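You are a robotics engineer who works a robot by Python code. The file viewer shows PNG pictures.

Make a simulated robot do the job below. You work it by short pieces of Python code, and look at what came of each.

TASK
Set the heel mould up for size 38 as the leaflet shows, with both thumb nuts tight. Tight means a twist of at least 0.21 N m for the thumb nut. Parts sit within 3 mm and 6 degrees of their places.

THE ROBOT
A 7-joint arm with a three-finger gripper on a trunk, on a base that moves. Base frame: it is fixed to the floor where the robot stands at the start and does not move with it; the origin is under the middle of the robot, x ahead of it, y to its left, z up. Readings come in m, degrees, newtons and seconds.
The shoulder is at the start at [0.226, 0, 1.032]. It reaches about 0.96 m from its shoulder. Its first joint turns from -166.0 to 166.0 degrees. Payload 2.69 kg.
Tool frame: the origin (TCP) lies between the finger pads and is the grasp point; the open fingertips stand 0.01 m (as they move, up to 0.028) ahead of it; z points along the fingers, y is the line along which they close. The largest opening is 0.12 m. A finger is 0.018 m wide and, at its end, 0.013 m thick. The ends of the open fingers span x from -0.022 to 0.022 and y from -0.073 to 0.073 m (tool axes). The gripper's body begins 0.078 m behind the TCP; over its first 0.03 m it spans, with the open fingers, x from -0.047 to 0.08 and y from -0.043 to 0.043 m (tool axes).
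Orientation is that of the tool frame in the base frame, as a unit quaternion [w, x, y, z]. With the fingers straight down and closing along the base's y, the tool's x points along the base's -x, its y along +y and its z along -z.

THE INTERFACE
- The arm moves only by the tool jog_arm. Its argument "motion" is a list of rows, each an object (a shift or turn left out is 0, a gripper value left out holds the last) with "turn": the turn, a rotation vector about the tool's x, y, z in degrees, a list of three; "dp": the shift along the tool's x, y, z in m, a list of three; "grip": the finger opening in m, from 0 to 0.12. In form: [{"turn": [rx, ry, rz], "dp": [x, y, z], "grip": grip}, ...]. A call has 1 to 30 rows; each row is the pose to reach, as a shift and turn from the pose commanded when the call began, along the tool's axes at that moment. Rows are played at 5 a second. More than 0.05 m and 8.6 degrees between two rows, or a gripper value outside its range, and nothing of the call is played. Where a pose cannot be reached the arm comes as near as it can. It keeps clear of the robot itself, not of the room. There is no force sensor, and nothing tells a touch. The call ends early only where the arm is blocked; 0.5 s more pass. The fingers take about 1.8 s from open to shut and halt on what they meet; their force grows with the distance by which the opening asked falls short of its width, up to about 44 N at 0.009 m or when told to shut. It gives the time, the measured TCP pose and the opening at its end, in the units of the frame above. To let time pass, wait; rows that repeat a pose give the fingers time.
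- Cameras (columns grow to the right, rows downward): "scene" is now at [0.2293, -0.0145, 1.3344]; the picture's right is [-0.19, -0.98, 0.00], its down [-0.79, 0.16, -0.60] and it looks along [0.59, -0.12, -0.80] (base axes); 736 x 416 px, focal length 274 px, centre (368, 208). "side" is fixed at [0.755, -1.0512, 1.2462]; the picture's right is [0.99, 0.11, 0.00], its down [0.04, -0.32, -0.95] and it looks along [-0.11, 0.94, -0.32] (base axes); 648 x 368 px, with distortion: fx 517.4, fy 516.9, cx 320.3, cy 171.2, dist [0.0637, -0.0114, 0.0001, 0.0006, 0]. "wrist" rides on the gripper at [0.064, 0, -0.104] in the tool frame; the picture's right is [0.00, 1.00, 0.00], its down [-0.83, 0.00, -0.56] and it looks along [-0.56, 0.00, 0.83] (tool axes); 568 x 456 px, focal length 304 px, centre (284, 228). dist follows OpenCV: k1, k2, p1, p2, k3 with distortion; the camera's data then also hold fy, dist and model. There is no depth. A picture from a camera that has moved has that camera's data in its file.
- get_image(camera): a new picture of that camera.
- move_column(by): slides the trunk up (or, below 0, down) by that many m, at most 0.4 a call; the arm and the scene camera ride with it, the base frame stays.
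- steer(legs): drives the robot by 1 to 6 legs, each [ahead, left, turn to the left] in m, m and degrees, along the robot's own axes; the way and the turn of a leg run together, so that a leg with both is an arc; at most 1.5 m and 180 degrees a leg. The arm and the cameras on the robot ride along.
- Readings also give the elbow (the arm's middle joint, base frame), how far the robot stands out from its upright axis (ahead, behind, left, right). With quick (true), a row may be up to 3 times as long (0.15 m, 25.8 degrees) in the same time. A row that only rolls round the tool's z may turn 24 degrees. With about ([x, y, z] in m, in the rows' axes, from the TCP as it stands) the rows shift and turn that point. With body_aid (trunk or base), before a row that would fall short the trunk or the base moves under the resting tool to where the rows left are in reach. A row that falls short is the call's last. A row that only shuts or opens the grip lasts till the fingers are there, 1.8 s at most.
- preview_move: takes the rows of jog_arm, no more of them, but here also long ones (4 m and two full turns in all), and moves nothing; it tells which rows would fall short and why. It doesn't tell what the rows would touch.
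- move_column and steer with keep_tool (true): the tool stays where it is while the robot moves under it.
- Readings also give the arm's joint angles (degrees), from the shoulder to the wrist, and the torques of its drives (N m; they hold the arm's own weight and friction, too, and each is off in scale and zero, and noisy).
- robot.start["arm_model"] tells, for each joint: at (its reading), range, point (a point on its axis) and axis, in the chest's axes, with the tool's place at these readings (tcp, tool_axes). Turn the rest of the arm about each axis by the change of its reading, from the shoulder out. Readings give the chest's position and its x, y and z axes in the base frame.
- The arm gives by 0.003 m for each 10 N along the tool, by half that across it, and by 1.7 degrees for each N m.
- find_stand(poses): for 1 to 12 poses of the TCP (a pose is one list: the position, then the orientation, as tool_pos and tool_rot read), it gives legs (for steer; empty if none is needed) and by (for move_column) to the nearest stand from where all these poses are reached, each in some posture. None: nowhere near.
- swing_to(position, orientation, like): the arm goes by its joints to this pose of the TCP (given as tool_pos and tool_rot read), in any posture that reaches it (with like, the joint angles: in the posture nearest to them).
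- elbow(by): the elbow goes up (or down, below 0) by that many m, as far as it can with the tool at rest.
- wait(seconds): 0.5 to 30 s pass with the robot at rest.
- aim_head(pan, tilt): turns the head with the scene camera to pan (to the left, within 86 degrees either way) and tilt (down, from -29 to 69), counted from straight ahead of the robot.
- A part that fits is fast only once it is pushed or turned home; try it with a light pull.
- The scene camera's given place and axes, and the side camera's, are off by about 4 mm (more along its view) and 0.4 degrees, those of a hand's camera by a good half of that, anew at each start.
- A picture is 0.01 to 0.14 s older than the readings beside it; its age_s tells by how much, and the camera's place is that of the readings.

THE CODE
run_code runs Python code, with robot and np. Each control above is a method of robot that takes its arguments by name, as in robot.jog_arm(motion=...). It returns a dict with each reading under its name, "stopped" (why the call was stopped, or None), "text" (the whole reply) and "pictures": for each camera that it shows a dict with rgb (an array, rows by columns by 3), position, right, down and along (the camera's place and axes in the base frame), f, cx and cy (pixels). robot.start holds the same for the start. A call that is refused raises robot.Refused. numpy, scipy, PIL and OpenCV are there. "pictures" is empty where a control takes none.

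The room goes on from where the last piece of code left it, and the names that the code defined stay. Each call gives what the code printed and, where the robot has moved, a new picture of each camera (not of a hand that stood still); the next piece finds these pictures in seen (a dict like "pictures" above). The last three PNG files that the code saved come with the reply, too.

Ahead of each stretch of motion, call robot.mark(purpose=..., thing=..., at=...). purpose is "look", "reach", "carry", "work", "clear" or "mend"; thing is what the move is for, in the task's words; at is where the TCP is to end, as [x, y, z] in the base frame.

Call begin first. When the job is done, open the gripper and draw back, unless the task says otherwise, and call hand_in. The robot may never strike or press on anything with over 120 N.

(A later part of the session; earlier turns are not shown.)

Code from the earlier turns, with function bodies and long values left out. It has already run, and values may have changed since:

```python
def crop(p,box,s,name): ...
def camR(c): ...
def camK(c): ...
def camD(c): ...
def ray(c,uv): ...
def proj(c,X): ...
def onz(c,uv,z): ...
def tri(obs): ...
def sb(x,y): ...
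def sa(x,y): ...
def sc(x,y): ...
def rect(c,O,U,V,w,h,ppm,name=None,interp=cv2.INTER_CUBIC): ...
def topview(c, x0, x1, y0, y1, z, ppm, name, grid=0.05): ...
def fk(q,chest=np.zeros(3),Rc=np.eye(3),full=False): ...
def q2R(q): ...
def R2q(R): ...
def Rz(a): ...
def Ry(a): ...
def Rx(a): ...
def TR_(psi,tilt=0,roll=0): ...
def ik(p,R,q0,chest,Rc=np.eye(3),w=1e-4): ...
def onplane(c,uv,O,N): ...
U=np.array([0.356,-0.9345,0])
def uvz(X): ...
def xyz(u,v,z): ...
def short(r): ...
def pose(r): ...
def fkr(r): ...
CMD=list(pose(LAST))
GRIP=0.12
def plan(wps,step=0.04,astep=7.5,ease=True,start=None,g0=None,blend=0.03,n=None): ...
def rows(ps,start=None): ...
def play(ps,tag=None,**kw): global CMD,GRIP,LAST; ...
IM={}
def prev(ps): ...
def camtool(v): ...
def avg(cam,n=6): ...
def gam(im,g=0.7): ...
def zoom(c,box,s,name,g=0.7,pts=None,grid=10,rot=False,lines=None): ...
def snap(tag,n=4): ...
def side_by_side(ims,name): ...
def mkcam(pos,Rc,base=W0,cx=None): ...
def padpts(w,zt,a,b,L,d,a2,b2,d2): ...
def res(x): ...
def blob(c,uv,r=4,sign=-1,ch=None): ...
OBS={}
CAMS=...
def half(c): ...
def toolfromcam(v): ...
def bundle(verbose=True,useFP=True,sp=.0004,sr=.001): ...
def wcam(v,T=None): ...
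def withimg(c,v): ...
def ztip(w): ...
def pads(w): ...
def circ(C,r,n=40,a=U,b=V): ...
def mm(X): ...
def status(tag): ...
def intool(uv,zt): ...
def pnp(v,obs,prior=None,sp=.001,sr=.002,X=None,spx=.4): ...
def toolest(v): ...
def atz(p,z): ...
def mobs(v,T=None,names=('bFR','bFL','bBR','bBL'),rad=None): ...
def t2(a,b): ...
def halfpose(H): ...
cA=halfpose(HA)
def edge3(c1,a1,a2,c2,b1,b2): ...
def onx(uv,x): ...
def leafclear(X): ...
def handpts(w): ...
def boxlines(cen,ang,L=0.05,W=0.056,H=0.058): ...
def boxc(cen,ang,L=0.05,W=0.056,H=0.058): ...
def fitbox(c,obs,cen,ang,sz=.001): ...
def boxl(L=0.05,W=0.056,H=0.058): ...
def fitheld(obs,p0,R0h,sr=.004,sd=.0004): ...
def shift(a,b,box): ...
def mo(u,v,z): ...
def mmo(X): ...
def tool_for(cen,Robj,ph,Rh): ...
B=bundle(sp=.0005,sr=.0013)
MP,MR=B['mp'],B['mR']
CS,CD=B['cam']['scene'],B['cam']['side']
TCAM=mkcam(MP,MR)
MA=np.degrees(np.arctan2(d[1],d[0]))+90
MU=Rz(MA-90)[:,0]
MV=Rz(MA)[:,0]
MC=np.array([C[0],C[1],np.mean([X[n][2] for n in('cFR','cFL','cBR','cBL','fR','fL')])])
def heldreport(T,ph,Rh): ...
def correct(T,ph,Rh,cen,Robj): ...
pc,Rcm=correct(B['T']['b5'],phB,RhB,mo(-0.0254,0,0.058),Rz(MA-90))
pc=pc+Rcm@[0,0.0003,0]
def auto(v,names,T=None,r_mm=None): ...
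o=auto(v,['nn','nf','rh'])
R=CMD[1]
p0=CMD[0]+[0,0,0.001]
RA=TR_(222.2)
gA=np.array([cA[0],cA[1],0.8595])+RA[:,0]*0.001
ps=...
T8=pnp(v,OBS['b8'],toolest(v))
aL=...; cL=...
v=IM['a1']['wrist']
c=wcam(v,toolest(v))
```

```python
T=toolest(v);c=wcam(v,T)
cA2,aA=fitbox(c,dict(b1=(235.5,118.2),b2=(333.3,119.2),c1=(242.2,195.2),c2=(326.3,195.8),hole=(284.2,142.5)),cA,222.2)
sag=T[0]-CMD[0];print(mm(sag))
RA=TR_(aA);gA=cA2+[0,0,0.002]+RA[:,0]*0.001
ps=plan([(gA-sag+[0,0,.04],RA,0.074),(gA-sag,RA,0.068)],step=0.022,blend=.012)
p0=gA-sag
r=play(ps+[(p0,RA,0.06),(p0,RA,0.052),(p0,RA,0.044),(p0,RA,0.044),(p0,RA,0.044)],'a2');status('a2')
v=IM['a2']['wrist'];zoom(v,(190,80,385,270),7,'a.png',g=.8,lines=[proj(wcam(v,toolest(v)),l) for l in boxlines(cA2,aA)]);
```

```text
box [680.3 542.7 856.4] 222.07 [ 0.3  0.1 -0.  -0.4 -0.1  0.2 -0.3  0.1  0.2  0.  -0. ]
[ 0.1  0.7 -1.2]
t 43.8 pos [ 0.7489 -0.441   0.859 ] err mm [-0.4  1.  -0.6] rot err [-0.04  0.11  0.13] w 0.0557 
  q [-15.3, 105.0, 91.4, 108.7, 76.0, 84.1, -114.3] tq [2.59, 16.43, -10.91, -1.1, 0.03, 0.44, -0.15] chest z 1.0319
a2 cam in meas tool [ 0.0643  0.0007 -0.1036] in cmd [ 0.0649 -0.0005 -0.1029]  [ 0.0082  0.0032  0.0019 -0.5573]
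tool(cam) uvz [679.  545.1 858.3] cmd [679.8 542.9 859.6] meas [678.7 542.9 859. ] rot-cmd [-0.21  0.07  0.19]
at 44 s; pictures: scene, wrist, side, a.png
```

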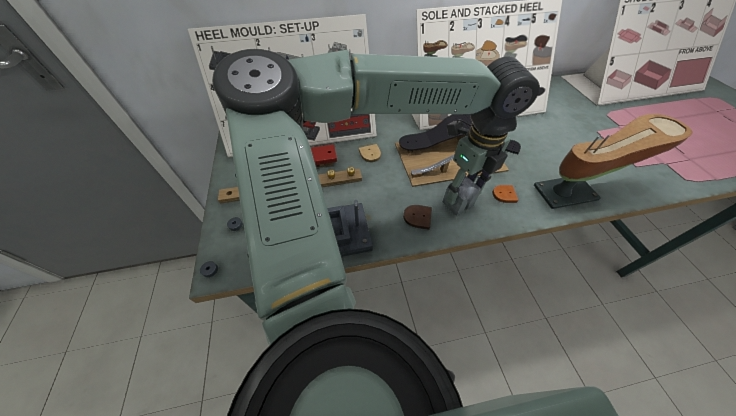

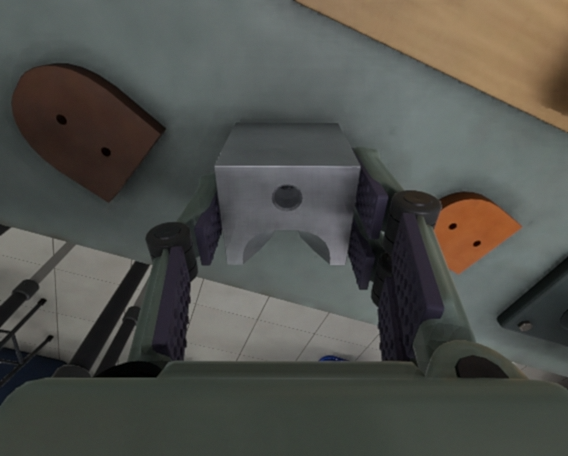

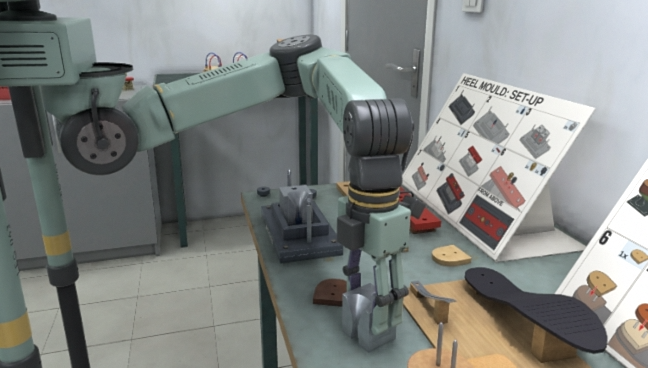

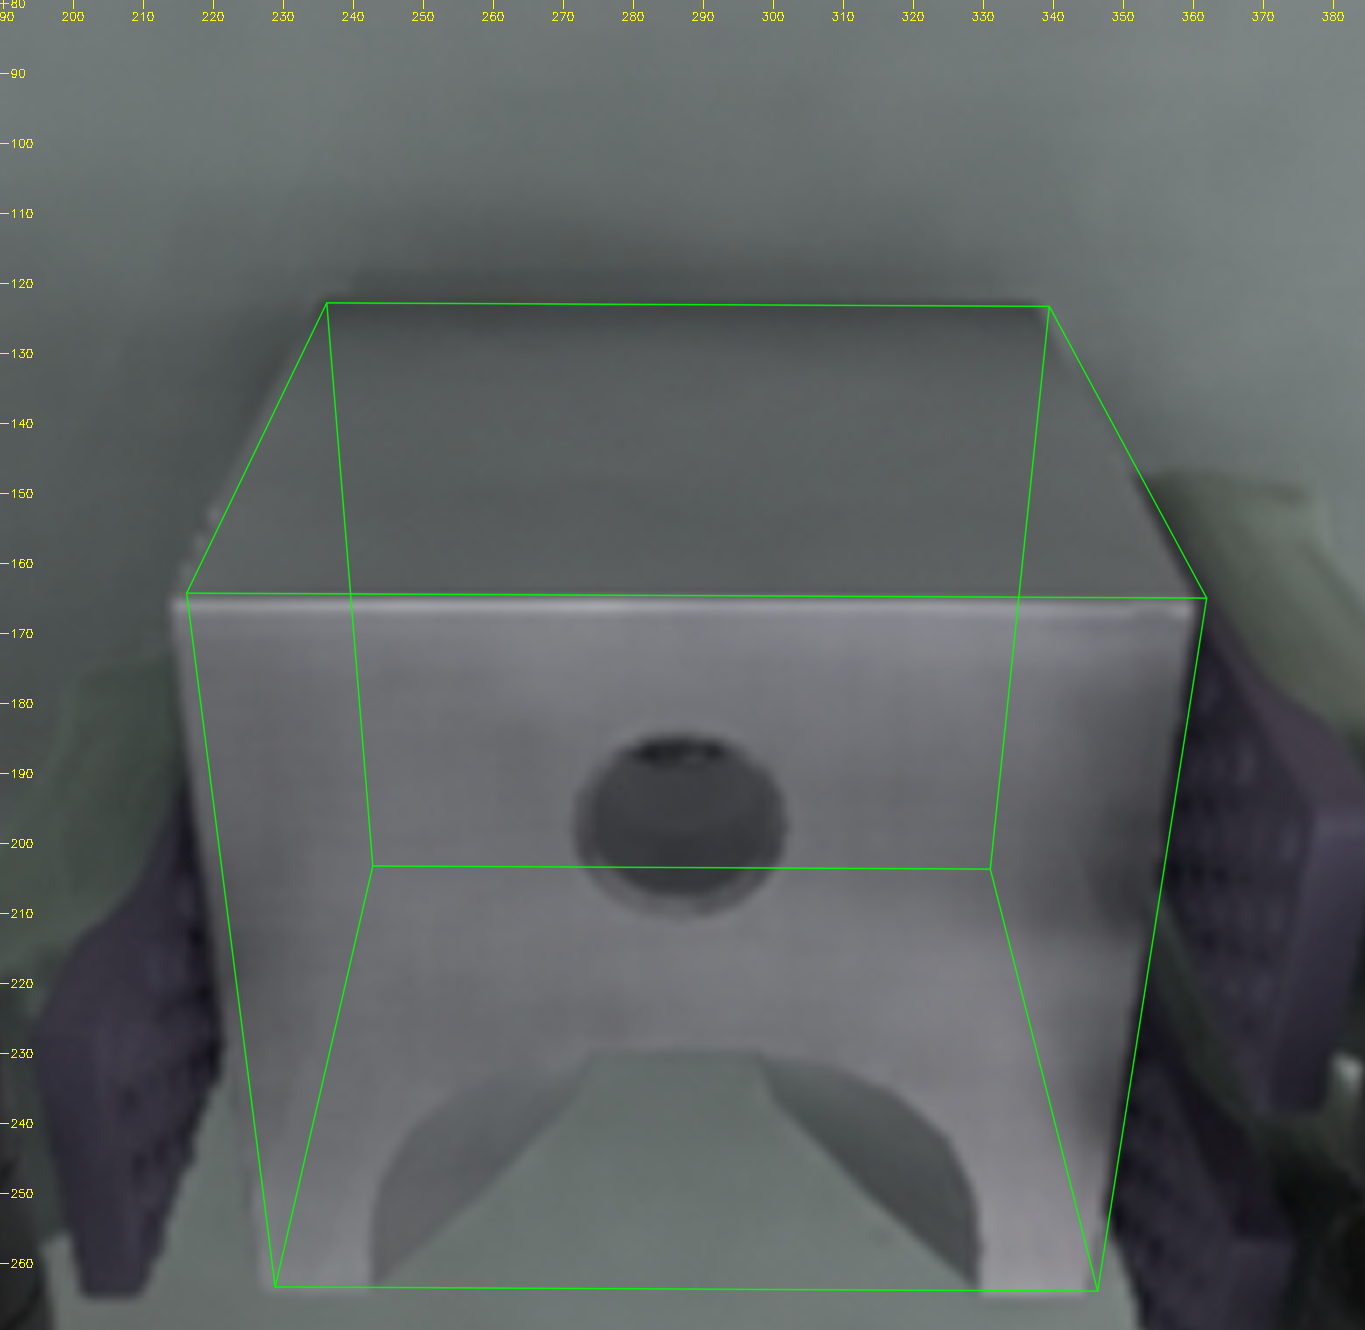

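```python
T=toolest(v);ph=T[1].T@(cA2-T[0]);Rh=T[1].T@Rz(aA)
obsA=dict(b1=(214.2,165.5),b2=(360.2,166),c1=(226.7,264),c2=(346.3,264.8),hole=(286.7,197.6),b1_=(235.7,123.3),b2_=(339,123.8))
phA,RhA=fitheld(obsA,ph,Rh)
pt,Rt=tool_for(mo(0.0254+0.004,0,0.0585),Rz(MA+90),phA,RhA);print(mmo(pt))
pre=pt+[0,0,0.032];p0=CMD[0].copy()
ps=[(p0+[0,0,z],CMD[1],GRIP) for z in(0.006,0.02)]
ps+=plan([(p0+[0,0,.085]-U*.02,TR_(214)),(xyz(0.50,0.53,0.995),TR_(155)),(pt+[0,0,0.112],Rt),(pt+[0,0,0.07],Rt)],step=0.035,astep=7.8,blend=.025,start=ps[-1][:2],ease=False)
ps+=[(pt+[0,0,z],Rt,GRIP) for z in(0.052,0.039,0.032)]
prev(ps)
for p,R_,g in ps[-12:]: print(mmo(p+R_@(phA+RhA@[0,0,-.058])))
```

```text
held [-1.3  0.1  1.8] drot [-0.29 -0.03 -0.12] dims [-0.3  0.1  0.2] res [-0.2 -0.2  0.5  0.   0.5 -0.  -0.7  0.   0.2  0.  -0.4  0.1 -0.1  0. ]
[30.7  0.  60.3]
22 every row is in reach
[175.   12.8 109. ]
[154.2  11.3 113.6]
[132.7   9.4 114.4]
[110.9   7.4 114. ]
[ 89.1   5.4 113.6]
[ 67.4   3.4 113.2]
[ 45.6   1.5 112.8]
[ 31.7   0.2 100.6]
[29.4 -0.  70.5]
[29.4 -0.  52.5]
[29.4 -0.  39.5]
[29.4 -0.  32.5]
at 44 s; pictures: scene, wrist, side
```

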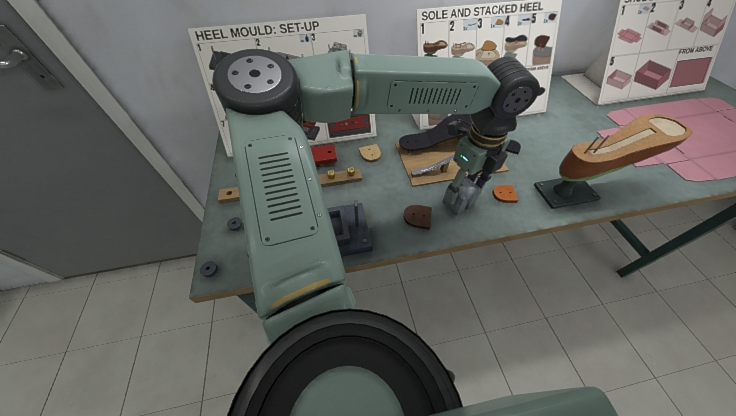

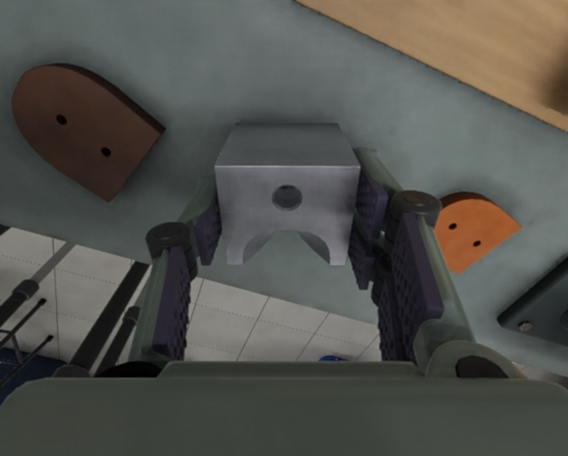

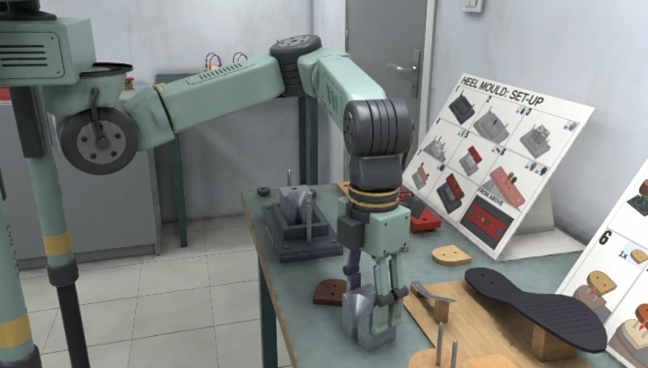

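```python
ps=ps[:-4]+[(pt+[0,0,z],Rt,GRIP) for z in(0.084,0.068,0.053,0.040,0.032)]
robot.mark(purpose='carry',thing='mould half (near one)',at=[float(x) for x in pre])
r=play(ps,'a3');status('a3')
v=IM['a3']['wrist'];print(shift(IM['a2']['wrist'],v,(262,178,312,215)))
T=toolest(v);c=wcam(v,T)
zoom(v,(130,0,440,290),4.6,'a.png',g=.65,pts=proj(c,[B['X'][n] for n in('iFR','iBR','oFR','oBR','bFR','bBR','cFR','cBR','fR','sR','sL')]));
zoom(IM['a3']['scene'],(265,185,380,275),10,'b.png');
```

```text
t 48.9 pos [ 0.6156 -0.1645  0.9122] err mm [ 0.1  1.  -0.4] rot err [-0.25 -0.21  0.17] w 0.0557 
  q [-69.0, 99.5, 72.9, 132.9, 71.6, 95.4, 22.7] tq [1.68, 13.35, -10.83, -2.43, -0.11, 0.36, -0.07] chest z 1.0319
a3 cam in meas tool [ 0.0639 -0.0014 -0.1043] in cmd [ 0.0624 -0.0019 -0.1042]  [ 0.0078  0.0005  0.004  -0.5518]
tool(cam) uvz [374.3 517.4 912.2] cmd [373.8 516.3 912.6] meas [372.9 516.7 912.2] rot-cmd [-0.01 -0.21  0.17]
(array([-0.04, -0.67], dtype=float32), 0.93)
at 49 s; pictures: scene, wrist, side, a.png, b.png
```

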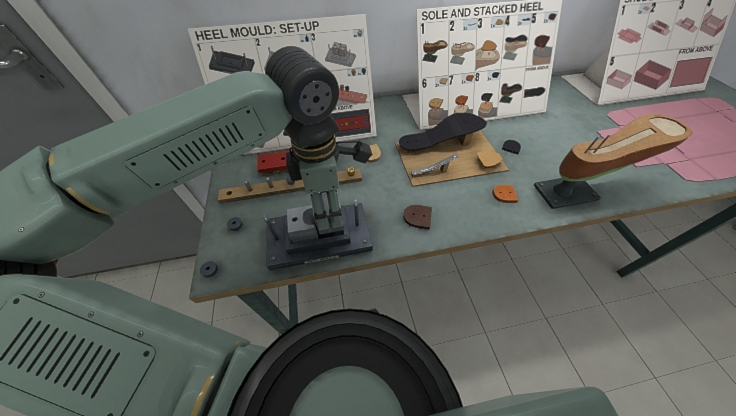

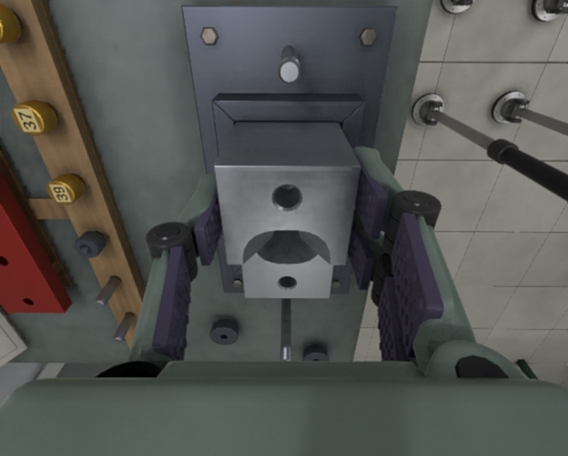

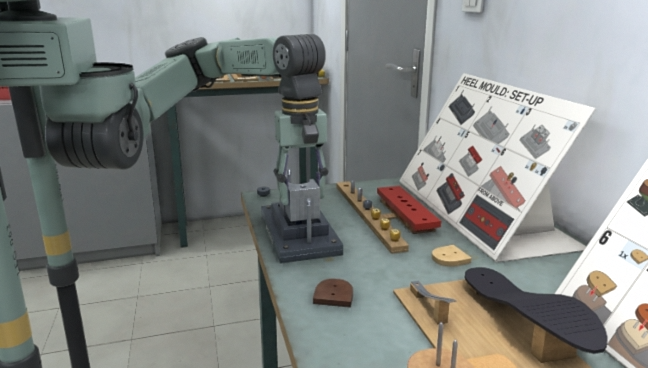

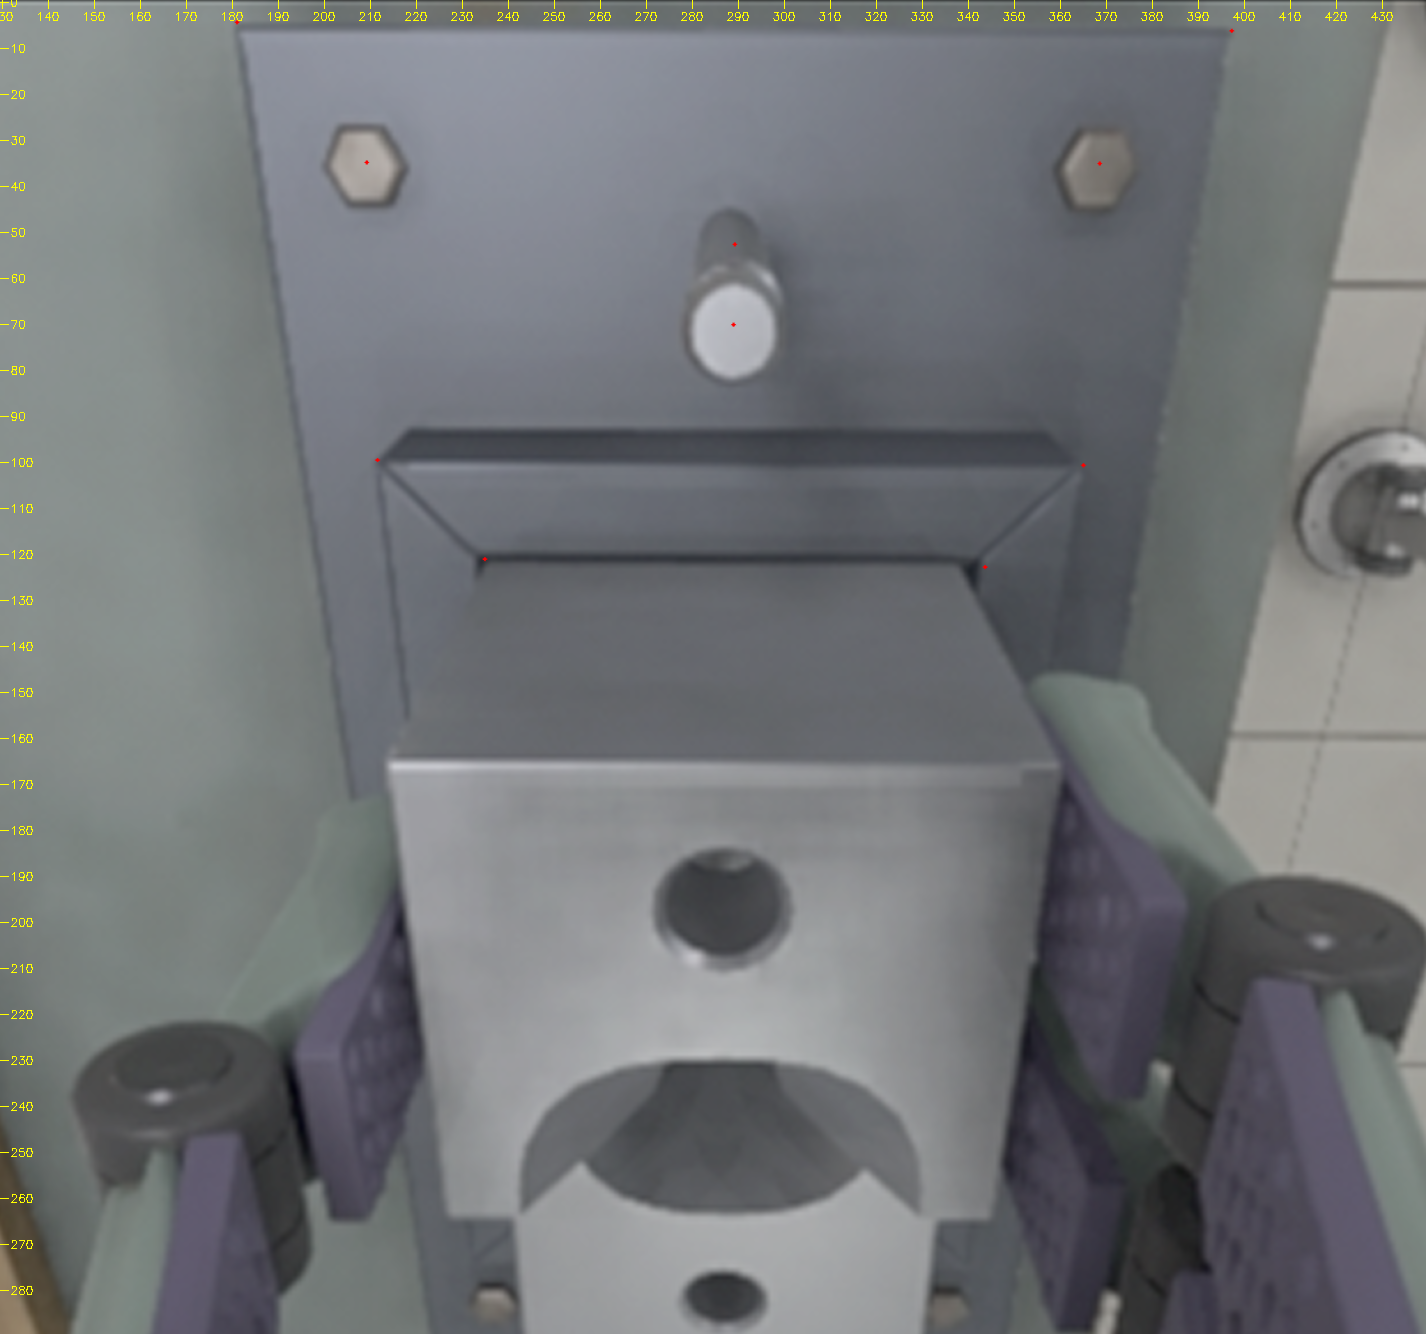

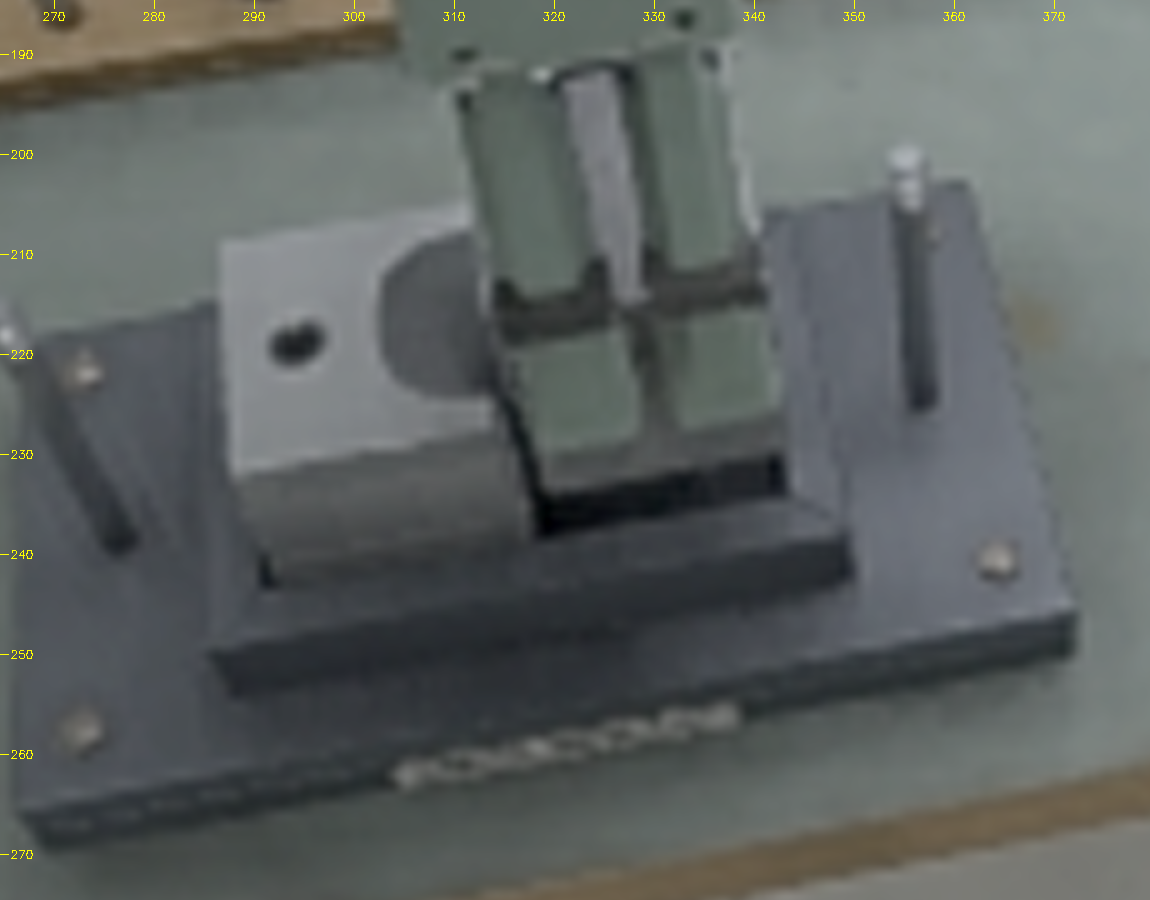

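```python
CAMS['a3']=v
OBS['a3']=dict(cBR=(181,5.5),cFR=(397,6.3),bBR=(208.6,35.5),bFR=(368.2,36),sR=(289,71.6),fR=(288.6,52.7),oBR=(211.5,100),oFR=(365,100.8),iBR=(233.2,120.2),iFR=(342.7,120.8),hL=(287,282.2),**auto(v,['nn','nf','h1','h2']))
OBS['b8']['hL']=(285.4,141)
CAMS['a1']=IM['a1']['wrist'];CAMS['a2']=IM['a2']['wrist']
OBS['a1']=dict(br1=blob(CAMS['a1'],(119,94),6),br2=blob(CAMS['a1'],(149.5,119),6));OBS['a2']=dict(br1=blob(CAMS['a2'],(62,119),9),br2=blob(CAMS['a2'],(106,152),9))
def rebundle(verbose=True):
    global B,MP,MR,CS,CD,TCAM,MA,MU,MV,MC
    B=bundle(verbose,sp=.0005,sr=.0013)
    MP,MR=B['mp'],B['mR'];CS,CD=B['cam']['scene'],B['cam']['side'];TCAM=mkcam(MP,MR)
    X=B['X'];C=np.mean([X[n] for n in('cFR','cFL','cBR','cBL','fR','fL','bFR','bFL','bBR','bBL')],0)
    d=(X['cFR']-X['cFL']+X['cBR']-X['cBL']+X['bFR']-X['bFL']+X['bBR']-X['bBL']+X['sR']-X['sL']);MA=np.degrees(np.arctan2(d[1],d[0]))+90
    MU=Rz(MA-90)[:,0];MV=Rz(MA)[:,0];MC=np.array([C[0],C[1],np.mean([X[n][2] for n in('cFR','cFL','cBR','cBL','fR','fL')])]);print(mm(MC),MA)
    if verbose:
        for n in X: print(n,mmo(X[n]),end='; ')
        print()
rebundle()
T=B['T']['a2'];ph=T[1].T@(cA2-T[0]);Rh=T[1].T@Rz(aA)
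obsA=dict(b1=(214,165.5),b2=(360,166),c1=(226.8,264),c2=(345.3,264.7),hole=(286.7,197),b1_=(235.5,122),b2_=(338.5,122.3))
fitheld(obsA,ph,Rh,sr=.05);phA,RhA=fitheld(obsA,ph,Rh)
heldreport(B['T']['a3'],phA,RhA@Rz(180))
```

```text
mount [ 0.0689 -0.0012 -0.108 ] rot [ 0.2692  0.1525 -0.0609] sd [0.2796 0.1463 0.586  1.0999 0.8782 0.8278] 
pads [ 9.7367 12.8829 27.8199  8.7702 12.9029 45.8151  0.0808  8.4396 12.9385  1.9037 -0.2618  2.7468]
m1 [ 0.3  0.4 -0.2] [-0.    0.1   0.01] rms 0.17 []
p1 [-0.1  0.1 -0.2] [0.01 0.01 0.01] rms 0.12 []
side [-2.1  0.  -1.5] [ 0.12 -0.03 -0.03] rms 0.16 []
scene [ 4.9  6.2 -8. ] [ 0.27 -0.1   0.19] rms 0.17 []
w0 [-0.   0.2 -0. ] [ 0.01 -0.    0.03] rms 0.13 []
w1 [ 0.4 -0.2  0.2] [ 0.   -0.08 -0.05] rms 0.12 []
p2 [0.2 0.1 0.7] [-0.03 -0.03  0.02] rms 0.09 []
p4 [-0.4  0.5 -0. ] [-0.   -0.01  0.05] rms 0.14 []
p6 [-0.5  0.1  0. ] [-0.01  0.02  0.01] rms 0.17 []
b5 [-0.1 -0.4  0. ] [ 0.05  0.03 -0.04] rms 0.13 []
b8 [ 0.3 -0.5 -0.2] [ 0.01 -0.09  0.02] rms 0.15 []
a3 [-0.  -0.  -0.1] [-0.01  0.   -0.06] rms 0.14 []
a1 [ 0.  -0.1 -0. ] [-0.01 -0.    0.  ] rms 0.02 []
a2 [-0.3 -0.1  0.2] [0.   0.01 0.01] rms 0.05 []
[343.  516.  820.7] 21.3722161783586
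bBL [-93.8  44.    2.1]; bBR [93.9 44.   2.1]; bFL [-93.8 -44.    2.2]; bFR [ 94.  -43.8   2.1]; be1 [169.  224.  -11.8]; be2 [166.4 248.  -11.6]; br1 [219.4   9.6 -11.9]; br2 [241.3   0.  -11.8]; cBL [-107.5   57.7   -0.4]; cBR [107.3  57.4   0.1]; cFL [-107.6  -57.5   -1. ]; cFR [107.2 -57.4  -0.1]; ch [ 0.  -0.4 -0.5]; cpb [0.2 0.1 8.1]; cpt [ 0.2  0.2 24.5]; d1 [-149.5  160.2   20.5]; d2 [-99.6 160.1  21.1]; dp [-49.8 160.3   9.6]; fL [-85.6  -0.3   0.7]; fR [85.7 -0.1  0.7]; h1 [-115.7  240.     5.4]; h2 [-65.8 239.9   5.6]; h3 [-42.9 239.9   5.6]; h4 [-16.7 240.    5.7]; h5 [  6.2 239.9   5.7]; h6 [ 56.2 239.9   5.7]; hL [-36.1  -0.2  59.7]; iBL [-53.4  31.   21.5]; iBR [53.5 31.2 21.6]; iFL [-52.5 -31.5  23.1]; iFR [ 53.2 -31.1  21.3]; nf [-180.9   66.9   -6.7]; nn [-223.6  -35.1   -6.6]; oBL [-64.6  42.6  21.2]; oBR [64.4 42.3 22. ]; oFL [-63.8 -42.2  22. ]; oFR [ 64.2 -42.2  21.7]; pBL [-130.1  267.     6.1]; pBR [ 72.9 266.8   6.4]; pFL [-131.   212.1    5. ]; pFR [ 71.6 213.1   4.8]; pinb [-199.6  160.2    2.7]; pint [-199.7  160.4   18.2]; rBR [125.6 176.2  -7.7]; rFL [-224.7  143.2   -8.5]; rFR [124.6 143.3  -8.9]; rh [-200.1  160.5   -8.9]; sL [-85.8   0.2  84.5]; sR [85.9  0.2 84.8]; 
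held [-1.  -0.1  1.3] drot [-0.33  0.51 -0.2 ] dims [-0.3 -0.3  0.3] res [-0.3 -0.3  0.2 -0.1  0.5 -0.2 -0.3 -0.1 -0.1  0.6 -0.3  0.1  0.2  0.2]
held [-0.9 -0.1  1.1] drot [-0.19  0.31 -0.11] dims [-0.3 -0.3  0.4] res [-0.1 -0.5  0.4 -0.2  0.4 -0.1 -0.3 -0.1  0.   0.4 -0.4  0.2 -0.1  0.4]
top centre [29.8  0.6 90.4] bottom centre [30.3  0.7 32.4] rot (u,v,z) [ 0.11 -0.54  0.  ]
at 49 s; pictures: none, as the robot has not moved
```

```python
pc,Rcm=correct(B['T']['a3'],phA,RhA,mo(0.0252,0,0.0585),Rz(MA+90));print(mmo(pc),mmo(CMD[0]))
robot.mark(purpose='carry',thing='mould half (near one)',at=[float(x) for x in pc])
r=play([(pc+[0,0,z]+MU*du,Rcm,GRIP) for z,du in((0.030,.0022),(0.027,.0005),(0.024,0),(0.020,0),(0.016,0),(0.012,0))],'a4');status('a4')
v=IM['a4']['wrist'];print(shift(IM['a3']['wrist'],v,(262,178,312,215)))
def auto2(v,T=None):
    o=auto(v,['bBR','bFR','nn','nf','h1','h2'],T);return o
T=pnp(v,auto(v,['bBR','bFR']),toolest(v),sp=.0006,sr=.0012);heldreport(T,phA,RhA@Rz(180))
zoom(v,(180,60,400,330),4.6,'a.png',g=.65);
```

```text
[26.2 -0.6 60.1] [30.8  0.  92. ]
t 50.4 pos [ 0.6131 -0.1611  0.8919] err mm [-0.2  0.4 -0.9] rot err [ 0.19 -0.    0.11] w 0.0557 
  q [-69.4, 98.6, 75.9, 134.0, 74.6, 94.5, 22.8] tq [1.84, 12.84, -10.71, -1.72, -0.07, 0.3, -0.1] chest z 1.0319
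a4 cam in meas tool [ 0.0649 -0.0012 -0.1033] in cmd [ 0.0648 -0.0011 -0.1022]  [ 0.0085 -0.0001  0.0048 -0.5594]
tool(cam) uvz [371.2 515.9 890.9] cmd [369.2 515.6 892.8] meas [368.8 515.6 891.9] rot-cmd [-0.05  0.31  0.22]
(array([-0.04,  0.  ], dtype=float32), 0.999)
pnp [368.7 515.6 893.5] d [-1.1 -0.2  1.6] drot [-0.   -0.01 -0.04] res [-0.7 -0.1  0.7  0.5]
top centre [24.8 -0.6 71.6] bottom centre [24.4 -0.6 13.6] rot (u,v,z) [-0.02  0.34  0.02]
at 50 s; pictures: scene, wrist, side, a.png
```

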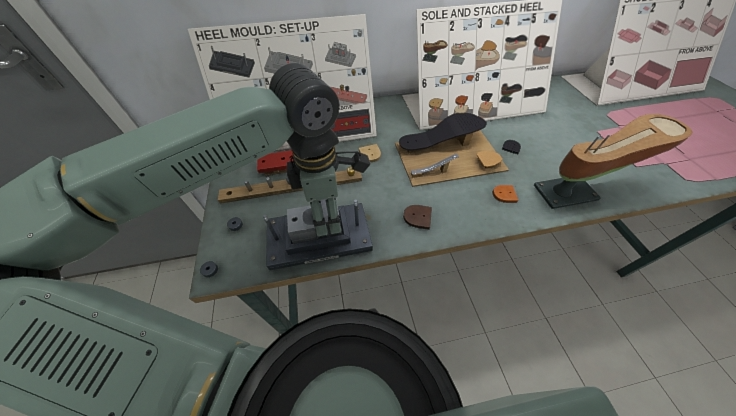

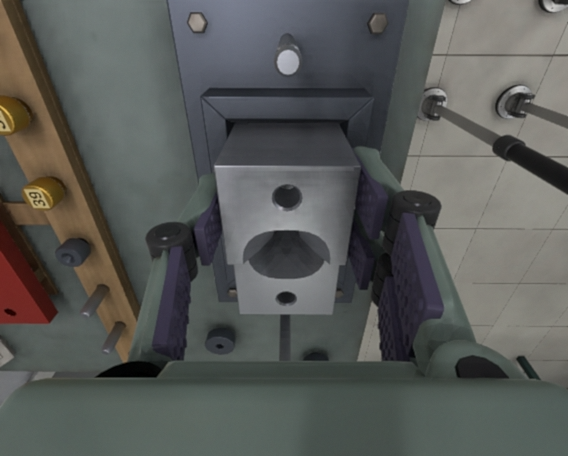

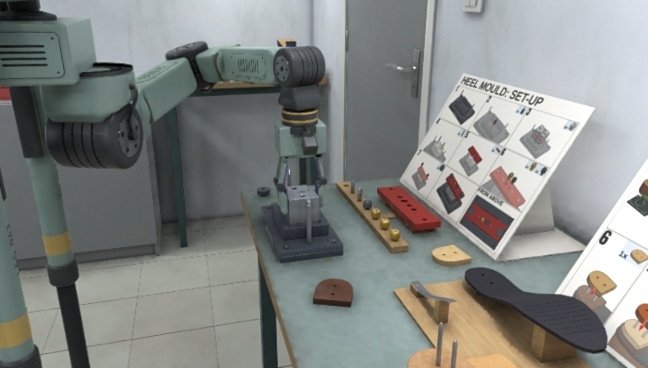

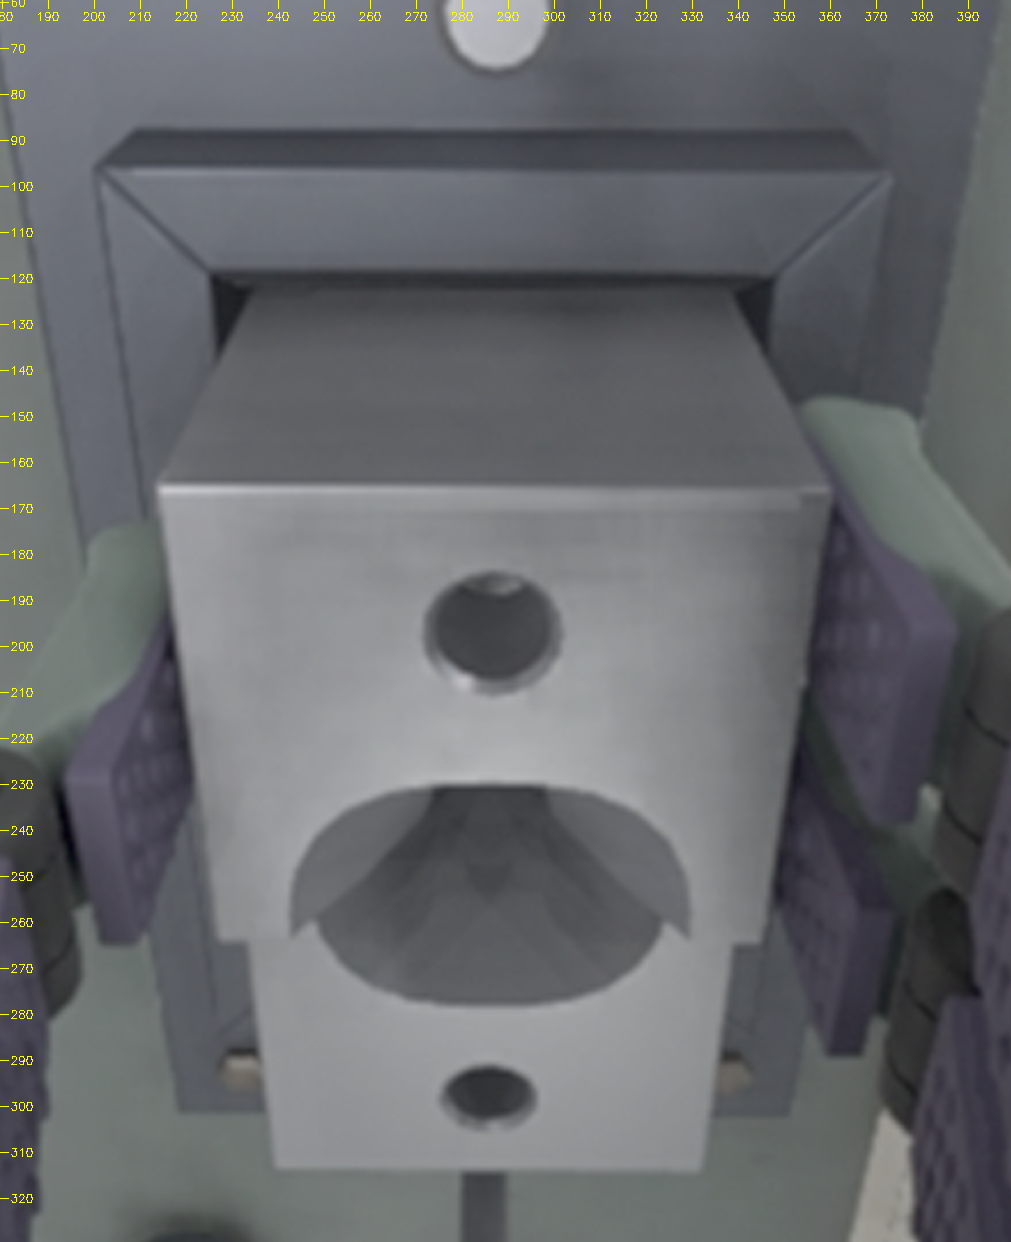

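```python
pc=pc+MV*0.0003+MU*0.0002
r=play([(pc+[0,0,z],Rcm,GRIP) for z in(0.008,0.005,0.002,0.0,-0.001)],'a5');status('a5')
v=IM['a5']['wrist'];print(shift(IM['a3']['wrist'],v,(262,178,312,215)))
side_by_side([zoom(v,(190,90,390,345),4,None,g=.65),zoom(IM['a5']['side'],(270,175,335,250),12,None)],'a.png')
```

```text
t 51.6 pos [ 0.6132 -0.1598  0.8802] err mm [-0.4  1.7  0.4] rot err [ 0.03 -0.03  0.11] w 0.0557 
  q [-69.4, 97.8, 77.7, 134.4, 76.2, 93.7, 22.8] tq [2.14, 12.1, -9.37, -1.35, 0.04, 0.3, -0.08] chest z 1.032
a5 cam in meas tool [ 0.0653 -0.0017 -0.1054] in cmd [ 0.0636 -0.002  -0.1058]  [ 0.007  -0.0014  0.0052 -0.5549]
tool(cam) uvz [370.7 517.  881.2] cmd [369.4 515.9 879.8] meas [367.6 516.1 880.2] rot-cmd [-0.12  0.01  0.13]
(array([-0.03,  0.05], dtype=float32), 0.999)
at 52 s; pictures: scene, wrist, side, a.png
```

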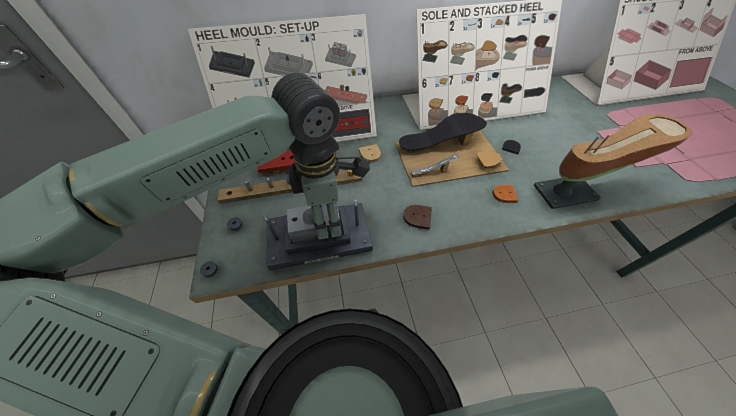

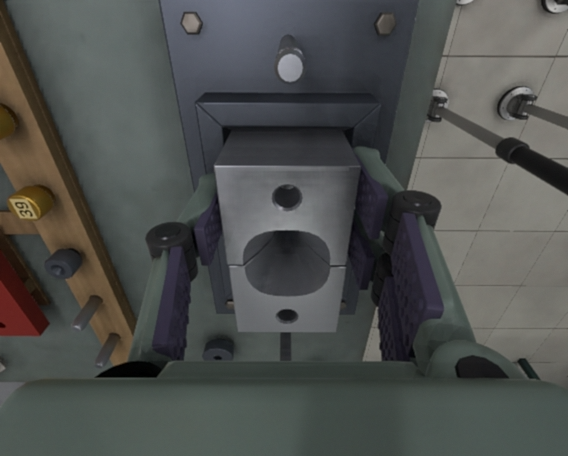

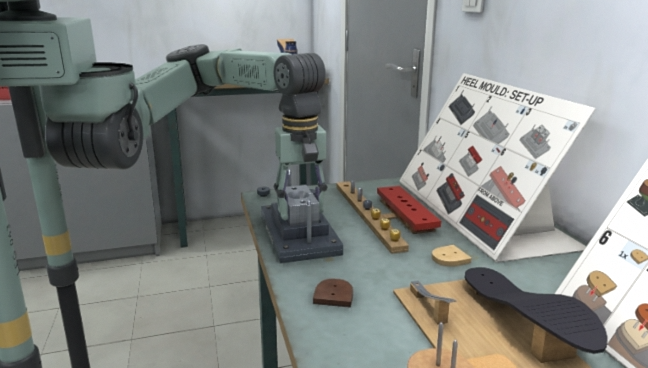

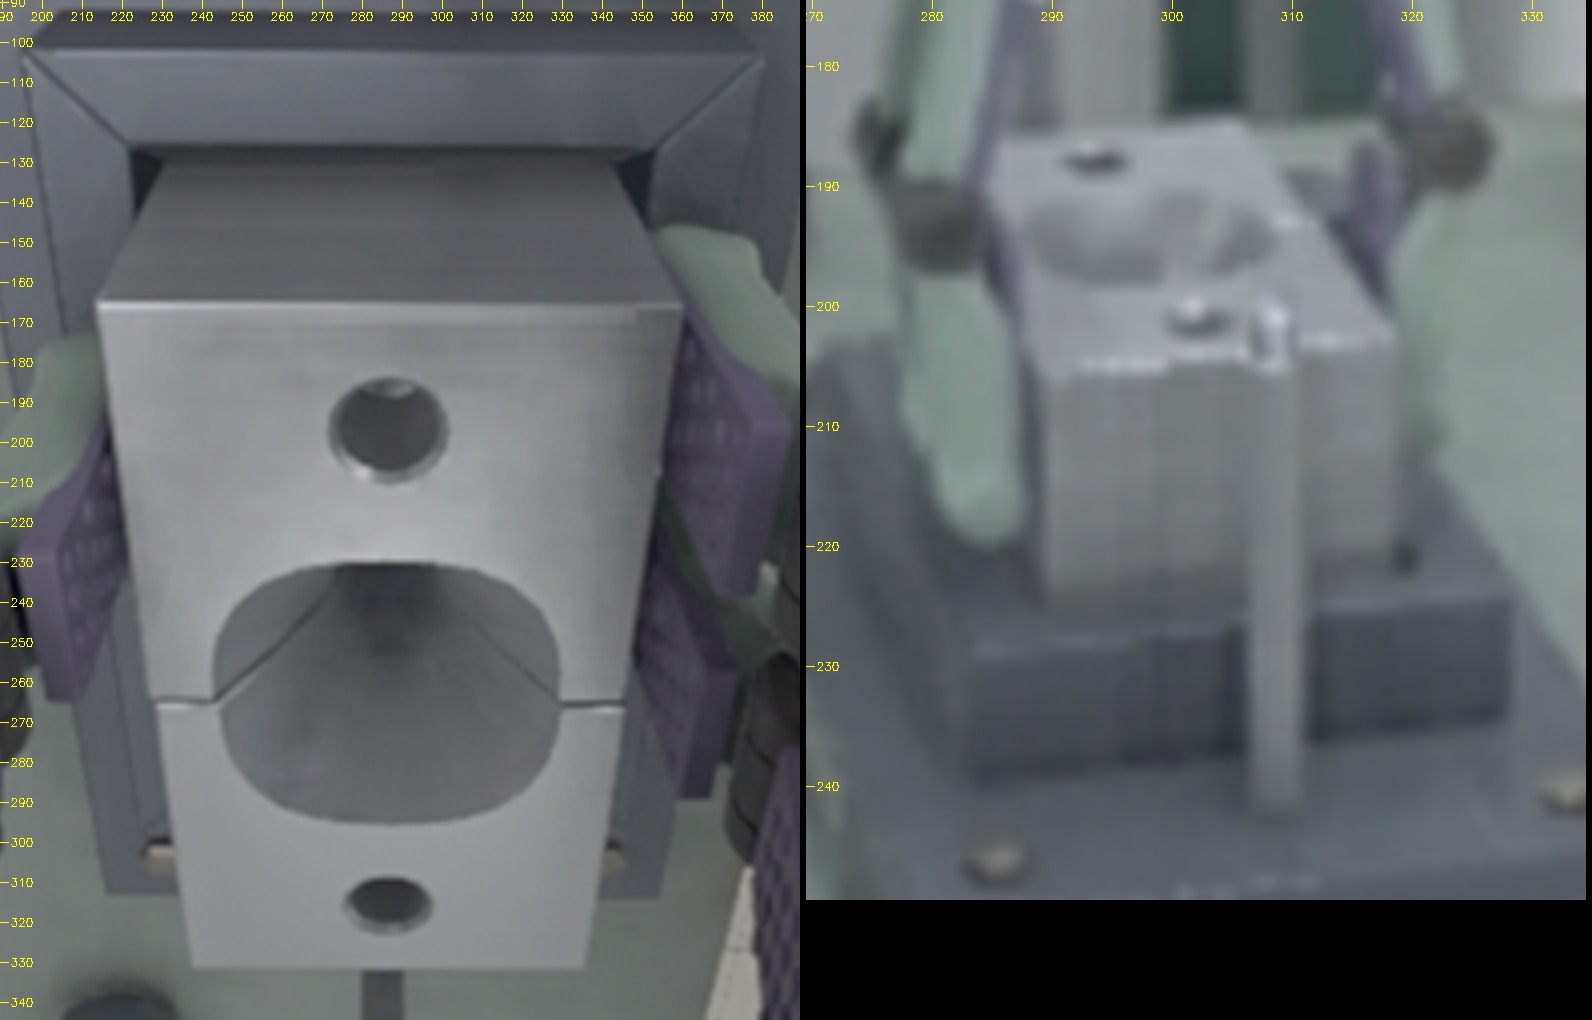

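```python
c=B['cam']['a1'];top=onz(c,(284.2,142.5),cA2[2])
for dz in(.014,.018,.022,.026): print(dz,proj(c,top-[0,0,dz]),proj(c,top-[0,0,dz]-RA[:,0]*.005))
R=CMD[1];p0=CMD[0]+[0,0,0.001];RD=TR_(MA+90)
robot.mark(purpose='clear',thing='mould half (near one)',at=[float(x) for x in p0+[0,0,.06]])
r=play([(p0,R,0.056),(p0,R,0.064),(p0+[0,0,.003],R,0.07),(p0+[0,0,.015],R,0.072),(p0+[0,0,.036],R,0.072),(p0+[0,0,.06],RD,0.068)],'a6')
v=IM['a6']['wrist'];zoom(v,(180,20,400,290),5,'a.png',g=.7);
```

```text
0.014 [[284.2096 135.274 ]] [[284.1595 142.9725]]
0.018 [[284.2121 133.3653]] [[284.1629 140.9632]]
0.022 [[284.2146 131.5196]] [[284.1661 139.0194]]
0.026 [[284.2169 129.7338]] [[284.1692 137.1377]]
t 53.5 pos [ 0.6129 -0.1616  0.9398] err mm [-0.7 -0.1 -1. ] rot err [ 0.03 -0.16 -0.02] w 0.0676 
  q [-69.5, 101.4, 69.1, 131.0, 67.8, 97.6, 24.0] tq [2.11, 12.66, -8.98, -2.57, 0.01, 0.32, -0.16] chest z 1.0319
a6 cam in meas tool [ 0.0636 -0.0009 -0.1033] in cmd [ 0.0634  0.0001 -0.1023]  [ 0.0054  0.0048 -0.0009 -0.5561]
at 54 s; pictures: scene, wrist, side, a.png
```

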